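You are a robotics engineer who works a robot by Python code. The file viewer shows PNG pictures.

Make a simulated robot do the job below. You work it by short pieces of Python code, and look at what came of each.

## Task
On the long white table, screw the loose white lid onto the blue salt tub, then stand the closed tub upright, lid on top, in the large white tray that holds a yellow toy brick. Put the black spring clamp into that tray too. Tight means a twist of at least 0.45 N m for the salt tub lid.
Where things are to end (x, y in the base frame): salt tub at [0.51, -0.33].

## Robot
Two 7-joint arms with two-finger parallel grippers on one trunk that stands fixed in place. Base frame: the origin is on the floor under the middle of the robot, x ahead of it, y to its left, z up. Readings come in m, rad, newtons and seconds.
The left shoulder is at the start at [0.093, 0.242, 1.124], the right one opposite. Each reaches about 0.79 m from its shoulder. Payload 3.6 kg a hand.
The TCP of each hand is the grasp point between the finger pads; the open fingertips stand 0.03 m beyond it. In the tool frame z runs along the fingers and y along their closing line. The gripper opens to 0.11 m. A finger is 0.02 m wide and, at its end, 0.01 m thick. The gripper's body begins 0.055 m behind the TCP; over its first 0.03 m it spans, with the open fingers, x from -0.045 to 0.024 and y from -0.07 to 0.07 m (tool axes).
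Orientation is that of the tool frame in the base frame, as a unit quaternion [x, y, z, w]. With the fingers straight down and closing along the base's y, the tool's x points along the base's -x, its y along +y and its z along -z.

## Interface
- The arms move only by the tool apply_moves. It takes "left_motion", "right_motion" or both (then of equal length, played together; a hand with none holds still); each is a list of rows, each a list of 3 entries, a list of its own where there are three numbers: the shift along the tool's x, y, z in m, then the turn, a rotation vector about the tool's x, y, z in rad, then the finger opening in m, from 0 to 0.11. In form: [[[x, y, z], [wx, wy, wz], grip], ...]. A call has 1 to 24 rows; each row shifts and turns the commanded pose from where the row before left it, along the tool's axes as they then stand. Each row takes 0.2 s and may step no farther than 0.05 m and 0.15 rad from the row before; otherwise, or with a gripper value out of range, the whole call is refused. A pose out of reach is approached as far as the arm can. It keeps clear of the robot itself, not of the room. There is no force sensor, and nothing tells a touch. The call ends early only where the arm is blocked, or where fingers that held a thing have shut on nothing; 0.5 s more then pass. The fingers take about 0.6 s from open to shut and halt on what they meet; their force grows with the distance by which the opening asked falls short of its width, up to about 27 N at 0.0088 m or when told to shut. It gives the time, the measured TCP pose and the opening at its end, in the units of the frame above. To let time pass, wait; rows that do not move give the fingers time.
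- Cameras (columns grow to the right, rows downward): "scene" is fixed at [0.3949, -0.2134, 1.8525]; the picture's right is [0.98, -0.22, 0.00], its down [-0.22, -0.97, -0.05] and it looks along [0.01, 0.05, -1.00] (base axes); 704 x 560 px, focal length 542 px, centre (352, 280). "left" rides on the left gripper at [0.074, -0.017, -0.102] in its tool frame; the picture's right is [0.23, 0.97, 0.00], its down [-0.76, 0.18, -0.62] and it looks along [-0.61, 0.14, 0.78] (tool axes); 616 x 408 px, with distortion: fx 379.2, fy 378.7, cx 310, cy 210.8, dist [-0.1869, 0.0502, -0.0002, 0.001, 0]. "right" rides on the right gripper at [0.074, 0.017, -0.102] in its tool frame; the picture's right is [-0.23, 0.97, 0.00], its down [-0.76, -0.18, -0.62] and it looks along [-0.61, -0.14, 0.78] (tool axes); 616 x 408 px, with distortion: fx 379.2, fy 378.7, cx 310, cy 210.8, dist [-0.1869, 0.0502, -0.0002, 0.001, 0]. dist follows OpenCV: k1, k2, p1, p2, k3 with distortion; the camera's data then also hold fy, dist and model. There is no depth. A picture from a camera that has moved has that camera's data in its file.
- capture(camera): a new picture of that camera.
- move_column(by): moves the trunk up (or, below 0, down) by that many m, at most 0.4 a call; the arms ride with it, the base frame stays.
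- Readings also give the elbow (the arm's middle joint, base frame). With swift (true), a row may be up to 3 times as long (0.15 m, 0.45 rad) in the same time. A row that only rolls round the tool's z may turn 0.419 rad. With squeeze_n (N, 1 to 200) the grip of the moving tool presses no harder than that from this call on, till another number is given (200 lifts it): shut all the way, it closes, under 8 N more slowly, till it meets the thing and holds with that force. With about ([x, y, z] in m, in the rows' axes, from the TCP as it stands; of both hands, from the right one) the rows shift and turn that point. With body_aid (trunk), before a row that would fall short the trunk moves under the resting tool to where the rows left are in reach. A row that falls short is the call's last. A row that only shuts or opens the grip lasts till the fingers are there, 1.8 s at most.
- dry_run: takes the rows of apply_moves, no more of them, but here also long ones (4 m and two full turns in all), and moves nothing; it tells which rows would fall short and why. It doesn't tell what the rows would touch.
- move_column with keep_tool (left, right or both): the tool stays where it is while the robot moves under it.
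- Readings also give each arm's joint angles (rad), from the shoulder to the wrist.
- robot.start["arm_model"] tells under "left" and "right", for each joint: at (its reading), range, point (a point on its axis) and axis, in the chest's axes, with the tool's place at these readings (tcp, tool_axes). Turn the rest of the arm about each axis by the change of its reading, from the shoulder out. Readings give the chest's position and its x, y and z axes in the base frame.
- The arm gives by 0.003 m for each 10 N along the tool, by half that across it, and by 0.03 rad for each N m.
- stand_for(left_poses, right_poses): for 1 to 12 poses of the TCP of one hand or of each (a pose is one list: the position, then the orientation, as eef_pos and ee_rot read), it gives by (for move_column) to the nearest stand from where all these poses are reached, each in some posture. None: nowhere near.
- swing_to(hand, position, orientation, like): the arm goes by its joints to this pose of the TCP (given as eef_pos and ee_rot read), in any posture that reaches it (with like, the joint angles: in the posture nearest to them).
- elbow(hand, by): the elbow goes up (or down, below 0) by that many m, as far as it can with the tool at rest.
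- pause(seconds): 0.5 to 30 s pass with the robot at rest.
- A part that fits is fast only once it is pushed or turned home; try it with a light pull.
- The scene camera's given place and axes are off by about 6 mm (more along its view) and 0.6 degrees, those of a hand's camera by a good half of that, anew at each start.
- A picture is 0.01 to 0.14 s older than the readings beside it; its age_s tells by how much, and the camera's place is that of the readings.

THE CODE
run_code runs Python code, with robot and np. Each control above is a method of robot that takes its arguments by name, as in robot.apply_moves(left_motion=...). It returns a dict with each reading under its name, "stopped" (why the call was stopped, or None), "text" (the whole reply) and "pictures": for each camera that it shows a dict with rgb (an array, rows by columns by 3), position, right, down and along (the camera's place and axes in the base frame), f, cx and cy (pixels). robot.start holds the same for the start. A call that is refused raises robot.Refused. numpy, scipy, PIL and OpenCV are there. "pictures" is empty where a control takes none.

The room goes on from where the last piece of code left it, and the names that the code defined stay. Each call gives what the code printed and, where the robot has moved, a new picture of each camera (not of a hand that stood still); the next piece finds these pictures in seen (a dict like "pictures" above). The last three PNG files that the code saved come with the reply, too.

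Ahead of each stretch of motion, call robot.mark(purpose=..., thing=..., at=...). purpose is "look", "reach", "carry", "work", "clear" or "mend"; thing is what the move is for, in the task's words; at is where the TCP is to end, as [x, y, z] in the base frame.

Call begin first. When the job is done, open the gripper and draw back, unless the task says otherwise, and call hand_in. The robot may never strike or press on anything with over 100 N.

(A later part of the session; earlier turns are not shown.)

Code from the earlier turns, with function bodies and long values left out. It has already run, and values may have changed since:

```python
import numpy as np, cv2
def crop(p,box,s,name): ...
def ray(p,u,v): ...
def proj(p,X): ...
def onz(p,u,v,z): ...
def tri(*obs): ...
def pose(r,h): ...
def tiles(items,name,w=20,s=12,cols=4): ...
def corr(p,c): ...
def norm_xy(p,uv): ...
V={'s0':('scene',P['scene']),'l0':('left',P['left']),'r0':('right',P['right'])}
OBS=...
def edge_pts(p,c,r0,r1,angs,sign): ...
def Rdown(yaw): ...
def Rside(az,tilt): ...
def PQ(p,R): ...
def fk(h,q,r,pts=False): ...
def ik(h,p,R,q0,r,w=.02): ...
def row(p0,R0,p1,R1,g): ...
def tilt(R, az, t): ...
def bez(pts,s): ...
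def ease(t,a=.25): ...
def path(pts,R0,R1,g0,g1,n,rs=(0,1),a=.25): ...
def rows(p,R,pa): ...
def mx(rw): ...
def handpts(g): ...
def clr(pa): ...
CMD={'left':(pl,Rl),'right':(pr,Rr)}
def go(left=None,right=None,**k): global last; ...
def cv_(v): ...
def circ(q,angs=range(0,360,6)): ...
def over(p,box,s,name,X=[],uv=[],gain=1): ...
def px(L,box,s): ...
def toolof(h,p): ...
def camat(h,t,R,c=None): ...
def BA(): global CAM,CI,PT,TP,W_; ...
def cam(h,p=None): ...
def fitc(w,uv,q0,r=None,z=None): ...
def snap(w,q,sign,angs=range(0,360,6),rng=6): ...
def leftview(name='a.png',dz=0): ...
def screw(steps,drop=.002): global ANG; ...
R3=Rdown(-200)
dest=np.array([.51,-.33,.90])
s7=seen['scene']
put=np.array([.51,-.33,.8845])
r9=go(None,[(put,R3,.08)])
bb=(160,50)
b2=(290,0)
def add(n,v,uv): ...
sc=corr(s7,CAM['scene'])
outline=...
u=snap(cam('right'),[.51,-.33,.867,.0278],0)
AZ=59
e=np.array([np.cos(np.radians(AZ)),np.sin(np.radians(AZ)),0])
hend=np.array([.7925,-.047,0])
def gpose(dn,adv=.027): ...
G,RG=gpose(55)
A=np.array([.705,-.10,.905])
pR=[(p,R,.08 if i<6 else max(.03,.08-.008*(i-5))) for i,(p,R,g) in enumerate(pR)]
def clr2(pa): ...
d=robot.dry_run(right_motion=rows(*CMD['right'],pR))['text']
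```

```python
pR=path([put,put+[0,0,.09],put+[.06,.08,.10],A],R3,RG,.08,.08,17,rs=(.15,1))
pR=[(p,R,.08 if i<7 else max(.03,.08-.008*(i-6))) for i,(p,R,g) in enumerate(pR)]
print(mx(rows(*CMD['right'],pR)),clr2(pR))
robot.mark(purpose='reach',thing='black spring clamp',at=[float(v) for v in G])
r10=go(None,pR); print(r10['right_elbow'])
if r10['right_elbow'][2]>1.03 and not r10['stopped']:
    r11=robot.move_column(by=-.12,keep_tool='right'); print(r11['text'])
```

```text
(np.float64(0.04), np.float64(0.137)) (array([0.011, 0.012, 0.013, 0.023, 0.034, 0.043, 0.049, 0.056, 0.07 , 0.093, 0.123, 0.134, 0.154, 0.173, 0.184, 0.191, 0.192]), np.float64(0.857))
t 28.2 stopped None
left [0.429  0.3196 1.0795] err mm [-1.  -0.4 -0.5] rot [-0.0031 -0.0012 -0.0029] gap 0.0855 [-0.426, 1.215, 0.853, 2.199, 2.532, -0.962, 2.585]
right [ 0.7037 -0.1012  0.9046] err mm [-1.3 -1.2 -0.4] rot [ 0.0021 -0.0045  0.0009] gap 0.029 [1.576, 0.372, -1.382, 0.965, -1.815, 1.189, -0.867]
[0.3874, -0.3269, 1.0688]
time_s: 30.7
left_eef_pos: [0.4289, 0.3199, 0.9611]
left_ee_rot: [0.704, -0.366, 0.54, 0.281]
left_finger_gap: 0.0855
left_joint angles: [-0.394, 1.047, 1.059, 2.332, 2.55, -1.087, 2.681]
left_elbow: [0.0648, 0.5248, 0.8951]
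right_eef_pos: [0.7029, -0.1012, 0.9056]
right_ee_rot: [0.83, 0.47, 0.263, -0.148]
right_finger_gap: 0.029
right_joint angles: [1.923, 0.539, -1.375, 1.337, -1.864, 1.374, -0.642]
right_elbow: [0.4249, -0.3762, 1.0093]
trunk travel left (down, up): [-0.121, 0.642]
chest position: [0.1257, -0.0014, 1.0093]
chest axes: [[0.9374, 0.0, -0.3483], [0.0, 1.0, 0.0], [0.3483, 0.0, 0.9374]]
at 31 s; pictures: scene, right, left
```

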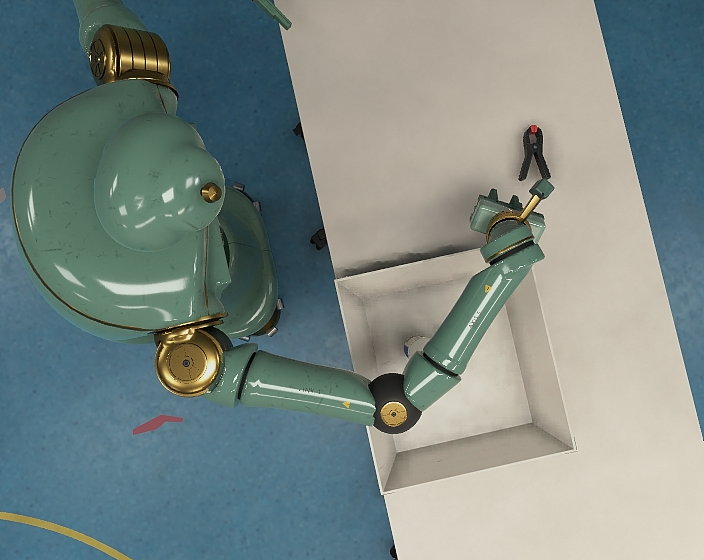

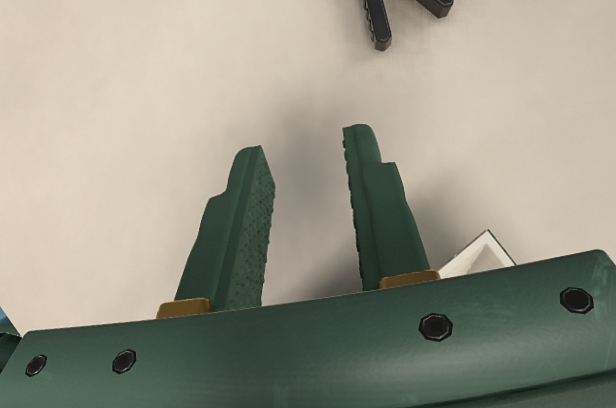

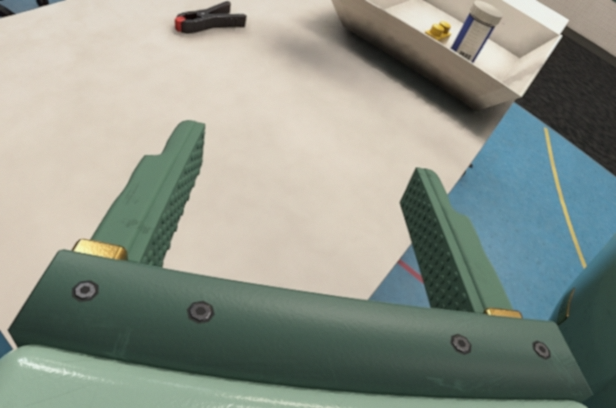

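```python
V['r11']=('right',seen['right'])
robot.mark(purpose='reach',thing='black spring clamp',at=[float(v) for v in G])
r12=robot.move_column(by=-.045,keep_tool='right'); print(r12['text'])
def armclr(q,r):
    L=fk('right',q,r,True); X=np.vstack([np.linspace(L[1],L[3],20),np.linspace(L[3],L[5],20)])
    d=np.hypot(np.maximum(np.linalg.norm(X[:,:2]-[.509,-.329],axis=1)-.028,0),np.maximum(X[:,2]-.867,0))
    return L[3].round(3),round(d.min(),3),round(X[:,2].min(),3)
def simarm(pa,r,every=2):
    q=np.array(r['right_joint angles'])
    for i,(p,R,g) in enumerate(pa):
        q,er=ik('right',p,R,q,r)
        if i%every==0 or i==len(pa)-1: print(i,q.round(2),round(er,4),armclr(q,r))
pre=G+[0,0,.04]-.008*e
pR=path([A,pre+[-.01,-.01,.05],pre],RG,RG,.029,.029,9)
simarm(pR+[(G,RG,0)],r12)
print(robot.dry_run(right_motion=rows(*CMD['right'],pR+[(G,RG,.029)]))['text'])
```

```text
time_s: 32.1
left_eef_pos: [0.4287, 0.3198, 0.9148]
left_ee_rot: [0.704, -0.366, 0.541, 0.28]
left_finger_gap: 0.0855
left_joint angles: [-0.452, 0.997, 1.187, 2.381, 2.611, -1.098, 2.655]
left_elbow: [0.0603, 0.5203, 0.853]
right_eef_pos: [0.7026, -0.1007, 0.906]
right_ee_rot: [0.83, 0.47, 0.263, -0.148]
right_finger_gap: 0.029
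right_joint angles: [2.072, 0.571, -1.347, 1.419, -1.868, 1.466, -0.597]
right_elbow: [0.4394, -0.384, 0.9837]
trunk travel left (down, up): [-0.076, 0.687]
chest position: [0.1474, 0.0003, 0.9632]
chest axes: [[0.9118, -0.0001, -0.4106], [0.0, 1.0, -0.0001], [0.4106, 0.0001, 0.9118]]
0 [ 2.07  0.54 -1.35  1.37 -1.86  1.47 -0.62] 0.0001 (array([ 0.446, -0.378,  0.983]), np.float64(0.126), np.float64(0.956))
2 [ 2.05  0.43 -1.36  1.18 -1.86  1.44 -0.7 ] 0.0001 (array([ 0.46 , -0.345,  0.978]), np.float64(0.113), np.float64(0.956))
4 [ 2.02  0.31 -1.37  0.97 -1.84  1.41 -0.8 ] 0.0001 (array([ 0.471, -0.309,  0.969]), np.float64(0.103), np.float64(0.956))
6 [ 1.98  0.23 -1.37  0.83 -1.83  1.37 -0.87] 0.0001 (array([ 0.476, -0.284,  0.958]), np.float64(0.095), np.float64(0.956))
8 [ 1.96  0.2  -1.37  0.79 -1.83  1.35 -0.89] 0.0 (array([ 0.476, -0.276,  0.952]), np.float64(0.091), np.float64(0.952))
9 [ 1.9   0.17 -1.36  0.73 -1.83  1.28 -0.91] 0.0001 (array([ 0.477, -0.265,  0.931]), np.float64(0.078), np.float64(0.931))
every row is in reach
at 32 s; pictures: scene, left
```

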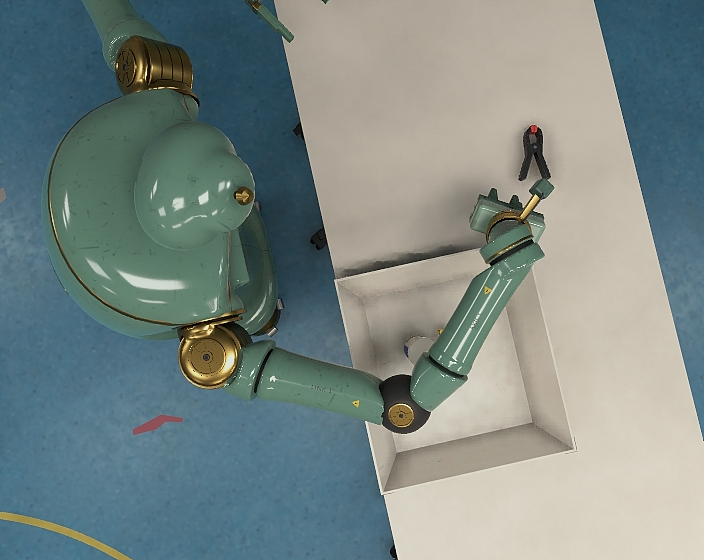

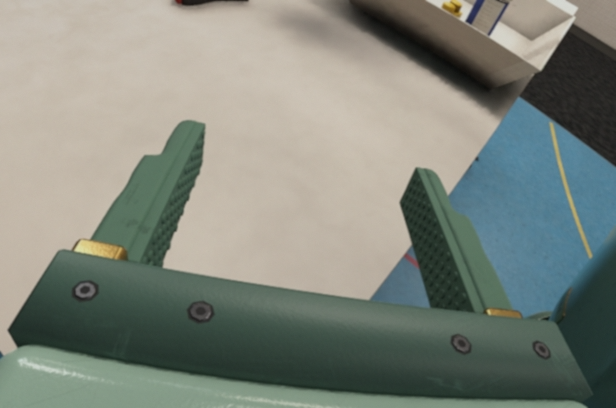

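```python
robot.mark(purpose='reach',thing='black spring clamp',at=[float(v) for v in G])
r13=robot.elbow(hand='right',by=.06); print(r13['right_elbow'],r13['right_eef_pos'],r13['stopped'])
simarm(pR+[(G,RG,0)],r13,4)
d=robot.dry_run(right_motion=rows(*CMD['right'],pR+[(G,RG,.029)]))['text']; print(d)
if d.startswith('every'):
    r14=go(None,pR); print(r14['right_elbow'],armclr(r14['right_joint angles'],r14))
```

```text
[0.4331, -0.3902, 1.0425] [0.7033, -0.1007, 0.9059] None
0 [ 2.32  0.55 -1.76  1.38 -1.47  1.19 -0.59] 0.0001 (array([ 0.434, -0.379,  1.04 ]), np.float64(0.177), np.float64(0.955))
4 [ 2.19  0.32 -1.75  0.99 -1.43  1.19 -0.78] 0.0002 (array([ 0.467, -0.311,  1.01 ]), np.float64(0.144), np.float64(0.955))
8 [ 2.1   0.22 -1.74  0.81 -1.41  1.17 -0.87] 0.0 (array([ 0.476, -0.279,  0.984]), np.float64(0.121), np.float64(0.955))
9 [ 2.03  0.18 -1.74  0.75 -1.41  1.12 -0.89] 0.0001 (array([ 0.479, -0.268,  0.961]), np.float64(0.102), np.float64(0.94))
every row is in reach
t 35.2 stopped None
left [0.4301 0.3207 0.9162] err mm [   0.1    0.7 -163.8] rot [ 0.001  -0.0002 -0.0006] gap 0.0855 [-0.452, 0.998, 1.19, 2.381, 2.613, -1.098, 2.656]
right [ 0.7882 -0.0548  0.824 ] err mm [-1.  -2.3 -0.8] rot [ 0.0031 -0.0011 -0.0009] gap 0.029 [2.105, 0.227, -1.731, 0.827, -1.424, 1.168, -0.852]
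[0.4738, -0.2851, 0.9829] (array([ 0.476, -0.282,  0.984]), np.float64(0.121), np.float64(0.955))
at 35 s; pictures: scene, right
```

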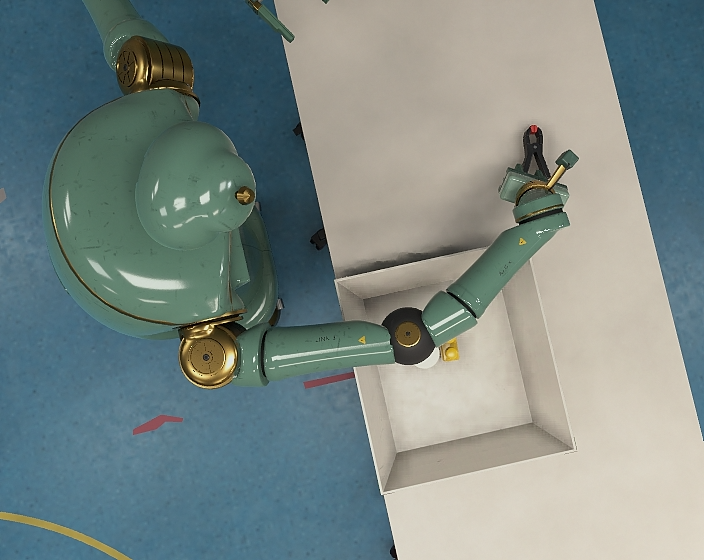

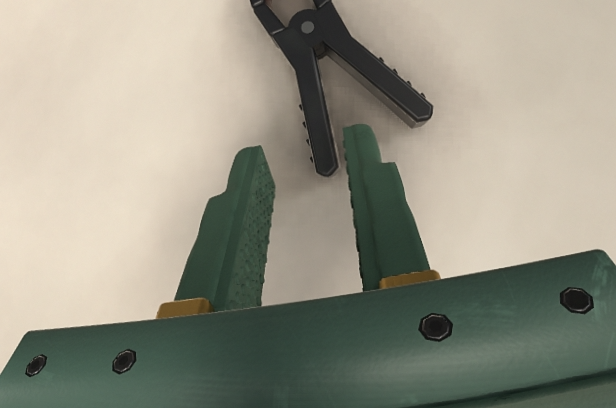

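```python
w=camat('right',pre,RG); w['rgb']=seen['right']['rgb']; print(toolof('right',seen['right'])[0],pre)
yv=RG[:,1]
for n,uv in dict(pin=(307,27),end=(326,177),endL=(316,170),endR=(336,167),rootL=(297,75),rootR=(317,60),farin0=(327,48),farin1=(418,122)).items():
    X=onz(w,*uv,.771); print(n,X.round(4),'along',round((X-hend)@e,4),'across',round((X-hend)@yv,4))
def fing(p,R,g):
    o=[]
    for s in(-1,1):
        for y in(g/2,g/2+.01):
            for x in(-.01,.01):
                for z in np.linspace(.005,.03,8):
                    X=p+R@[x,s*y,z]
                    if X[2]<.773:o.append(X)
    return np.array(o)
F=fing(G,RG,.029); F[:,2]=.771
over(w,(240,0,450,200),5,'a.png',[F],gain=1.3)
```

```text
[ 0.78885943 -0.05183628  0.82377966] [ 0.78920437 -0.05248485  0.82481033]
pin [0.8372 0.0124 0.771 ] along 0.074 across 0.0077
end [ 0.7969 -0.046   0.771 ] along 0.0031 across 0.0033
endL [ 0.7956 -0.0406  0.771 ] along 0.0071 across -0.0006
endR [ 0.8033 -0.0457  0.771 ] along 0.0067 across 0.0086
rootL [ 0.8185 -0.0017  0.771 ] along 0.0522 across -0.0011
rootR [ 0.8299 -0.0028  0.771 ] along 0.0571 across 0.0093
farin0 [ 0.8371 -0.0018  0.771 ] along 0.0617 across 0.0149
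farin1 [ 0.8443 -0.0551  0.771 ] along 0.0198 across 0.0486
at 35 s; pictures: a.png
```

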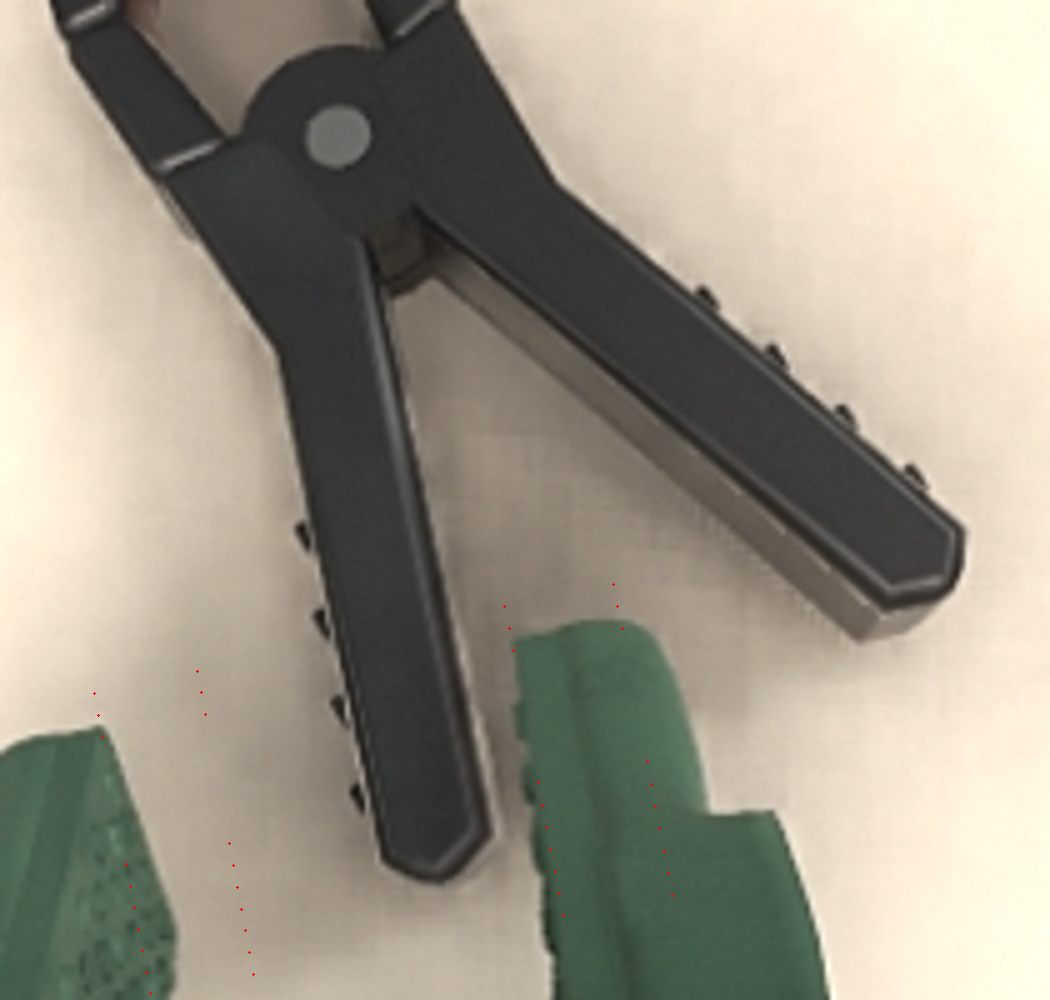

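```python
G,RG2=gpose(53,.037); G=G+.0033*yv+[0,0,.0005]
pR=path([pre,G+[0,0,.022]-.003*e,G],RG,RG2,.023,.023,7)
d=robot.dry_run(right_motion=rows(*CMD['right'],pR))['text']; print(d); simarm(pR,r14,6)
if d.startswith('every'):
    robot.mark(purpose='reach',thing='black spring clamp',at=[float(v) for v in G])
    r15=go(None,pR+[(G,RG2,0)]); print(r15['right_elbow'])
```

```text
every row is in reach
0 [ 2.1   0.21 -1.73  0.8  -1.42  1.17 -0.87] 0.0001 (array([ 0.477, -0.277,  0.982]), np.float64(0.119), np.float64(0.955))
6 [ 2.01  0.15 -1.7   0.68 -1.4   1.11 -0.93] 0.0 (array([ 0.479, -0.258,  0.955]), np.float64(0.101), np.float64(0.937))
t 37.5 stopped None
left [0.43   0.3207 0.9162] err mm [   0.     0.7 -163.8] rot [ 0.001  -0.0002 -0.0006] gap 0.0855 [-0.452, 0.998, 1.19, 2.381, 2.613, -1.098, 2.656]
right [ 0.8006 -0.0417  0.7862] err mm [-0.4 -2.4  1.2] rot [0.0028 0.0017 0.0014] gap 0.0134 [2.005, 0.15, -1.698, 0.684, -1.4, 1.112, -0.934]
[0.4786, -0.2614, 0.9538]
at 38 s; pictures: scene, right
```

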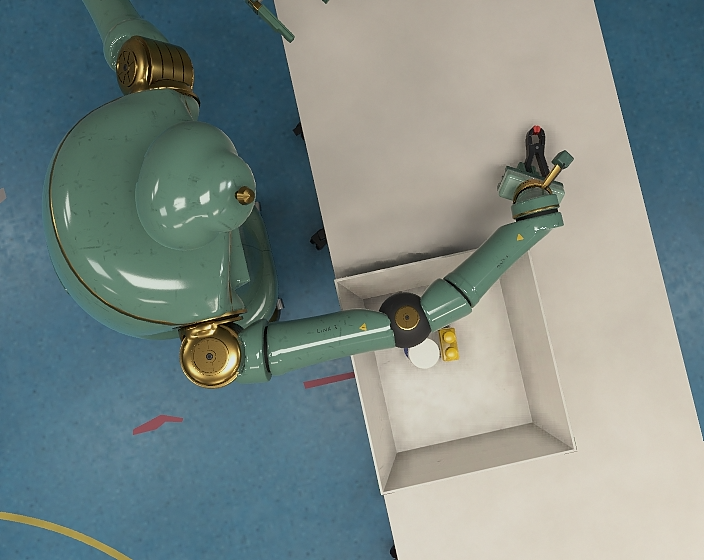

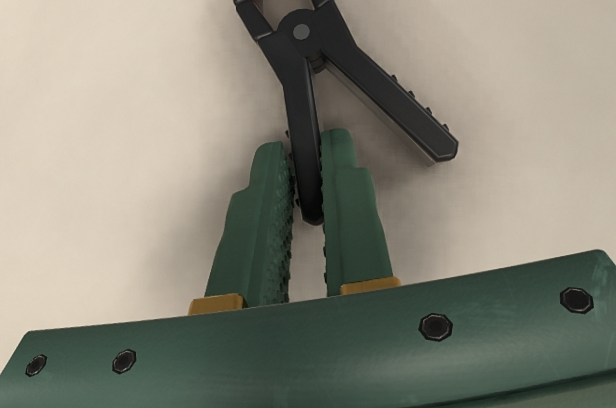

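```python
w=camat('right',G,RG2); g15=seen['right']
Cw=[onz(w,*u,.771) for u in[(312,224),(458,147),(440,163),(285,85),(358,45),(235,2),(335,2)]]+[onz(corr(seen['scene'],CAM['scene']),*u,.771) for u in[(536,125),(527,134),(545,134)]]
Cw=np.array(Cw); Cw=np.vstack([Cw,Cw-[0,0,.0195]]); CT=(Cw-G)@RG2; print(Cw[:10].round(3))
def dist_all(X):
    dt=np.hypot(np.maximum(np.linalg.norm(X[:,:2]-[.509,-.329],axis=1)-.028,0),np.maximum(X[:,2]-.867,0)).min()
    db=np.linalg.norm(np.maximum(abs(X-[.569,-.333,.776])-[.019,.034,.021],0),axis=1).min()
    s=np.max(np.c_[.421-X[:,0],X[:,0]-.699,-.519-X[:,1],X[:,1]+.212],axis=1); Z=X[:,2]-.755
    v=np.array([.047,.081]); k=np.clip((s*v[0]+Z*v[1])/(v@v),0,1); dw=np.hypot(s-k*v[0],Z-k*v[1]).min()
    return np.array([dt,db,dw])
res=[]; HP=handpts(.03)
for az in range(-20,101,10):
    R=Rside(az,53)
    for x in np.arange(.54,.68,.01):
        for y in np.arange(-.48,-.24,.01):
            p=np.array([x,y,G[2]+.004]); C=p+CT@R.T
            if C[:,0].max()>.69 or C[:,1].max()>-.222 or C[:,1].min()<-.51: continue
            a=dist_all(p+HP@R.T); b=dist_all(C); res.append((min(a.min(),1.7*b.min()),az,round(x,2),round(y,2),a.round(3),b.round(3)))
res.sort(key=lambda t:-t[0])
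for r in res[:14]: print(r)
```

```text
[[ 0.796 -0.045  0.771]
 [ 0.852 -0.058  0.771]
 [ 0.844 -0.058  0.771]
 [ 0.822 -0.     0.771]
 [ 0.851 -0.008  0.771]
 [ 0.83   0.039  0.771]
 [ 0.856  0.011  0.771]
 [ 0.848  0.055  0.771]
 [ 0.826  0.041  0.771]
 [ 0.861  0.033  0.771]]
(np.float64(0.025532535302494115), 70, np.float64(0.63), np.float64(-0.42), array([0.067, 0.029, 0.03 ]), array([0.102, 0.051, 0.015]))
(np.float64(0.025203147812580973), 80, np.float64(0.61), np.float64(-0.43), array([0.075, 0.032, 0.025]), array([0.069, 0.016, 0.034]))
(np.float64(0.025203147812580973), 80, np.float64(0.62), np.float64(-0.43), array([0.082, 0.033, 0.025]), array([0.079, 0.026, 0.024]))
(np.float64(0.0246407429501071), 90, np.float64(0.63), np.float64(-0.43), array([0.09 , 0.039, 0.025]), array([0.075, 0.022, 0.015]))
(np.float64(0.0246407429501071), 90, np.float64(0.63), np.float64(-0.42), array([0.084, 0.03 , 0.025]), array([0.073, 0.022, 0.015]))
(np.float64(0.02451833283803966), 60, np.float64(0.62), np.float64(-0.42), array([0.053, 0.025, 0.027]), array([0.107, 0.054, 0.02 ]))
(np.float64(0.02440179091769816), 80, np.float64(0.63), np.float64(-0.43), array([0.086, 0.036, 0.025]), array([0.089, 0.036, 0.014]))
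(np.float64(0.02440179091769816), 80, np.float64(0.63), np.float64(-0.42), array([0.077, 0.028, 0.033]), array([0.088, 0.036, 0.014]))
(np.float64(0.024173956262463832), 70, np.float64(0.63), np.float64(-0.41), array([0.058, 0.024, 0.036]), array([0.102, 0.051, 0.015]))
(np.float64(0.02364268650228885), 10, np.float64(0.58), np.float64(-0.44), array([0.024, 0.039, 0.024]), array([0.1  , 0.073, 0.017]))
(np.float64(0.02328893803905231), 90, np.float64(0.63), np.float64(-0.44), array([0.096, 0.048, 0.023]), array([0.077, 0.022, 0.015]))
(np.float64(0.023218649164828905), 80, np.float64(0.62), np.float64(-0.42), array([0.073, 0.023, 0.033]), array([0.078, 0.026, 0.024]))
(np.float64(0.023037709387463055), 0, np.float64(0.58), np.float64(-0.45), array([0.023, 0.033, 0.025]), array([0.108, 0.082, 0.014]))
(np.float64(0.02301287141949979), 0, np.float64(0.57), np.float64(-0.45), array([0.023, 0.039, 0.025]), array([0.103, 0.082, 0.015]))
at 38 s; pictures: none, as the robot has not moved
```

```python
RD=Rside(70,53); D=np.array([.623,-.425,G[2]+.004]); Dh=D+[0,0,.025]
pR=path([G,G+[-.005,-.005,.14],np.array([.72,-.16,1.02]),Dh+[.02,0,.19],Dh+[0,0,.12],Dh],RG2,RD,0,0,24,rs=(.2,.8))
print(mx(rows(*CMD['right'],pR)))
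print(np.min([dist_all(p+HP@R.T) for p,R,g in pR],0),np.min([dist_all(p+CT@R.T) for p,R,g in pR],0)); simarm(pR,r15,3)
d=robot.dry_run(right_motion=rows(*CMD['right'],pR))['text']; print(d)
q=np.array(r15['right_joint angles']); m=1
for p,R,g in pR:
    q,_=ik('right',p,R,q,r15); m=min(m,armclr(q,r15)[1])
if d.startswith('every') and m>.09 and min(dist_all(p+HP@R.T).min() for p,R,g in pR)>.02 and min(dist_all(p+CT@R.T).min() for p,R,g in pR)>.02:
    robot.mark(purpose='carry',thing='black spring clamp',at=[float(v) for v in D])
    r16=go(None,pR); print(r16['right_elbow'])
```

```text
(np.float64(0.041), np.float64(0.018))
[0.06780984 0.02807902 0.02578681] [0.09573159 0.04409615 0.03183589]
0 [ 2.01  0.15 -1.7   0.69 -1.4   1.11 -0.93] 0.0 (array([ 0.479, -0.258,  0.956]), np.float64(0.102), np.float64(0.94))
3 [ 2.1   0.2  -1.71  0.76 -1.41  1.17 -0.89] 0.0001 (array([ 0.477, -0.273,  0.983]), np.float64(0.122), np.float64(0.955))
6 [ 2.26  0.39 -1.71  0.99 -1.41  1.29 -0.86] 0.0001 (array([ 0.457, -0.333,  1.029]), np.float64(0.163), np.float64(0.955))
9 [ 2.38  0.67 -1.72  1.18 -1.39  1.46 -1.03] 0.0001 (array([ 0.411, -0.411,  1.05 ]), np.float64(0.201), np.float64(0.955))
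12 [ 2.45  0.92 -1.75  1.25 -1.4   1.65 -1.29] 0.0001 (array([ 0.359, -0.471,  1.043]), np.float64(0.229), np.float64(0.955))
15 [ 2.45  1.09 -1.8   1.25 -1.42  1.76 -1.56] 0.0001 (array([ 0.321, -0.504,  1.023]), np.float64(0.241), np.float64(0.955))
18 [ 2.35  1.2  -1.83  1.29 -1.39  1.68 -1.68] 0.0001 (array([ 0.299, -0.521,  0.996]), np.float64(0.227), np.float64(0.955))
21 [ 2.24  1.23 -1.85  1.32 -1.33  1.55 -1.69] 0.0 (array([ 0.295, -0.525,  0.979]), np.float64(0.206), np.float64(0.955))
23 [ 2.22  1.23 -1.85  1.32 -1.32  1.52 -1.7 ] 0.0 (array([ 0.295, -0.526,  0.976]), np.float64(0.201), np.float64(0.955))
every row is in reach
t 42.7 stopped None
left [0.4299 0.3205 0.9163] err mm [  -0.1    0.5 -163.7] rot [ 0.001  -0.0002 -0.0006] gap 0.0855 [-0.45, 0.998, 1.187, 2.381, 2.611, -1.098, 2.655]
right [ 0.6219 -0.4271  0.813 ] err mm [-1.1 -2.1 -1. ] rot [-0.003  -0.0013 -0.0038] gap 0.0133 [2.213, 1.246, -1.84, 1.339, -1.328, 1.517, -1.684]
[0.2895, -0.5247, 0.9728]
at 43 s; pictures: scene, right
```

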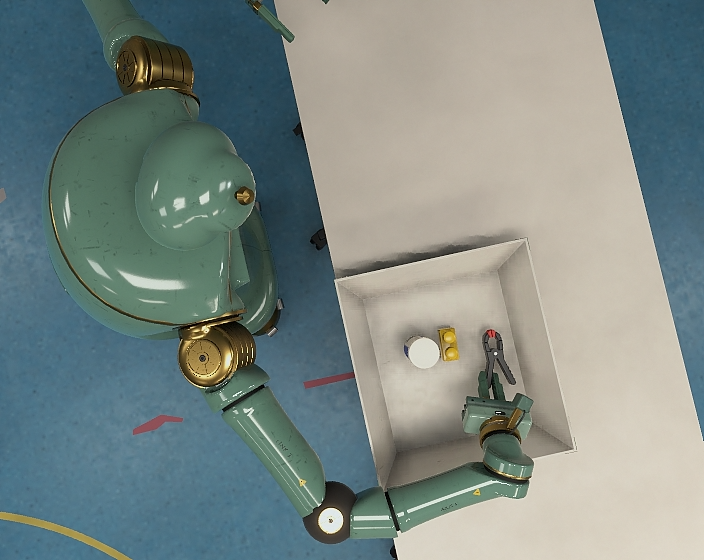

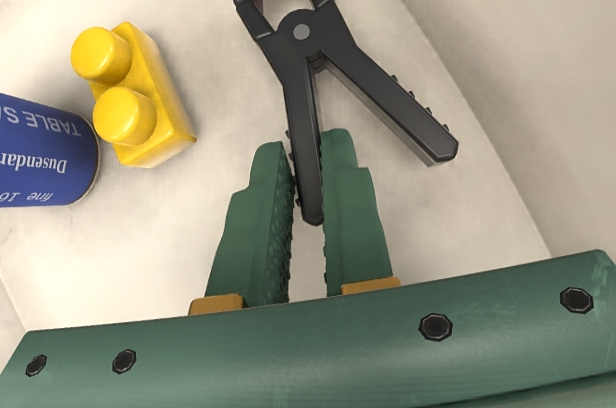

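```python
D[2]=G[2]+.0035
robot.mark(purpose='carry',thing='black spring clamp',at=[float(v) for v in D])
r17=go(None,path([Dh,D],RD,RD,0,0,5))
if not r17['stopped']:
    up=D+[-.02,-.04,.17]
    robot.mark(purpose='clear',thing='black spring clamp',at=[float(v) for v in up])
    pR=path([D,D+[-.002,-.006,.08],up],RD,RD,.024,.024,9)
    pR=[(p,R,.024 if i<4 else .024+.012*(i-3)) for i,(p,R,g) in enumerate(pR)]
    r18=go(None,[(D,RD,.024)]+pR)
    s=robot.capture(camera='scene')['pictures']['scene']; crop(s,(330,230,590,500),4,'a.png')
```

```text
t 44.2 stopped None
left [0.4298 0.3206 0.9163] err mm [  -0.2    0.6 -163.7] rot [ 0.001  -0.0002 -0.0006] gap 0.0855 [-0.45, 0.998, 1.187, 2.381, 2.611, -1.098, 2.655]
right [ 0.6213 -0.4267  0.7879] err mm [-1.7 -1.7 -0.6] rot [ 0.0008 -0.0056 -0.0064] gap 0.0133 [2.15, 1.243, -1.836, 1.332, -1.293, 1.457, -1.702]
t 46.9 stopped None
left [0.43   0.3205 0.9162] err mm [   0.     0.5 -163.8] rot [ 0.001  -0.0002 -0.0006] gap 0.0855 [-0.45, 0.998, 1.192, 2.381, 2.613, -1.1, 2.658]
right [ 0.6007 -0.4663  0.9557] err mm [-2.3 -1.3 -2.8] rot [ 0.0027 -0.0051 -0.0048] gap 0.084 [2.553, 1.196, -1.855, 1.126, -1.545, 2.028, -1.861]
at 47 s; pictures: scene, right, a.png
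```

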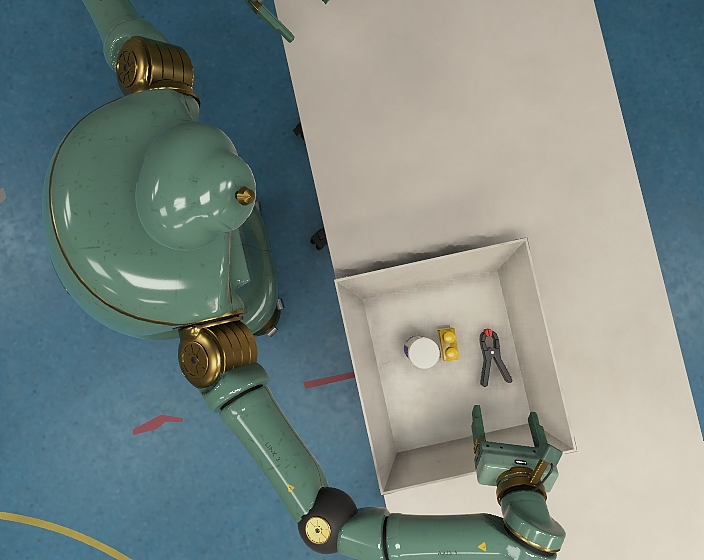

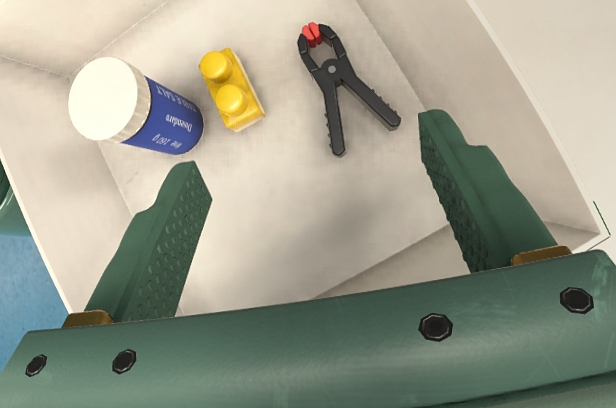

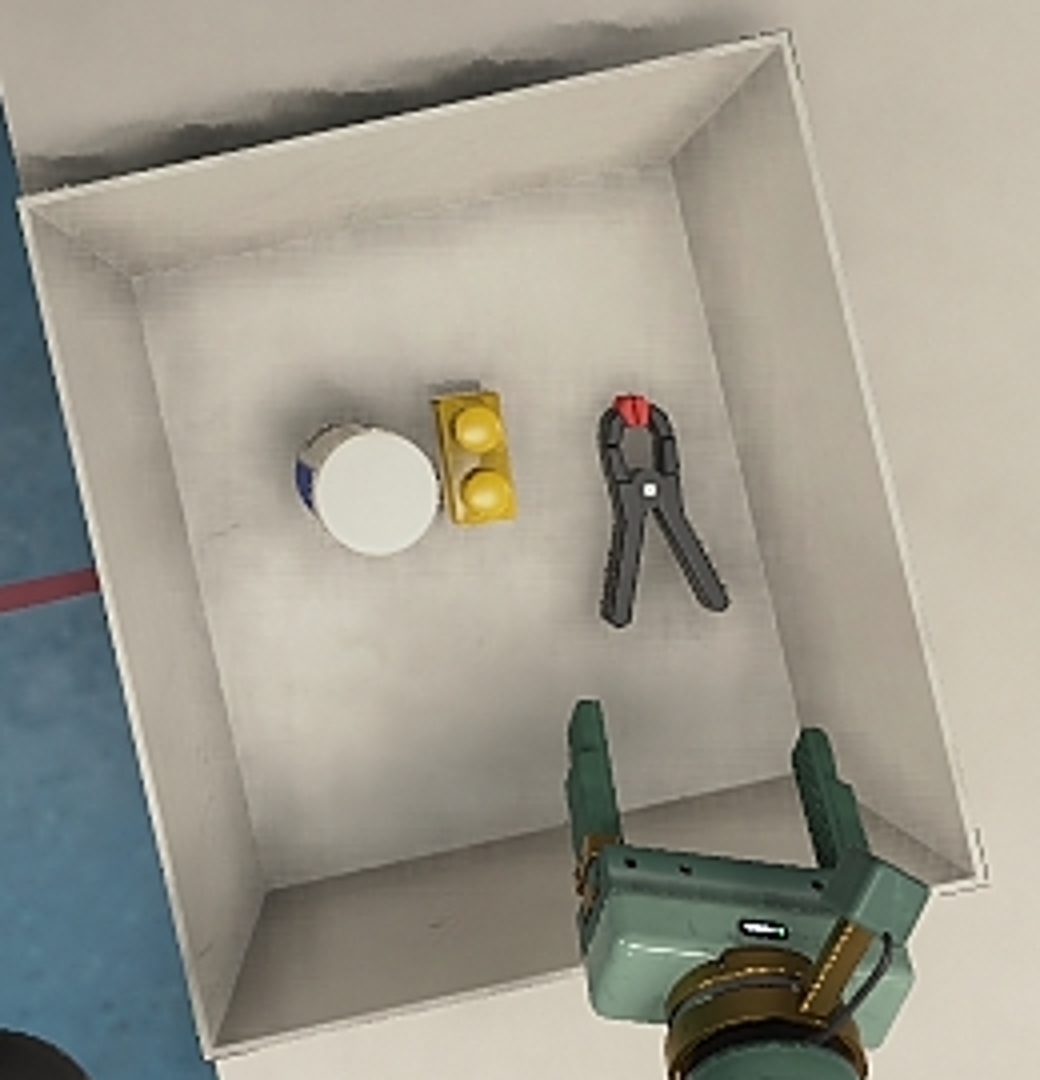

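Request:
hand_in()

```text
Handed in.
```

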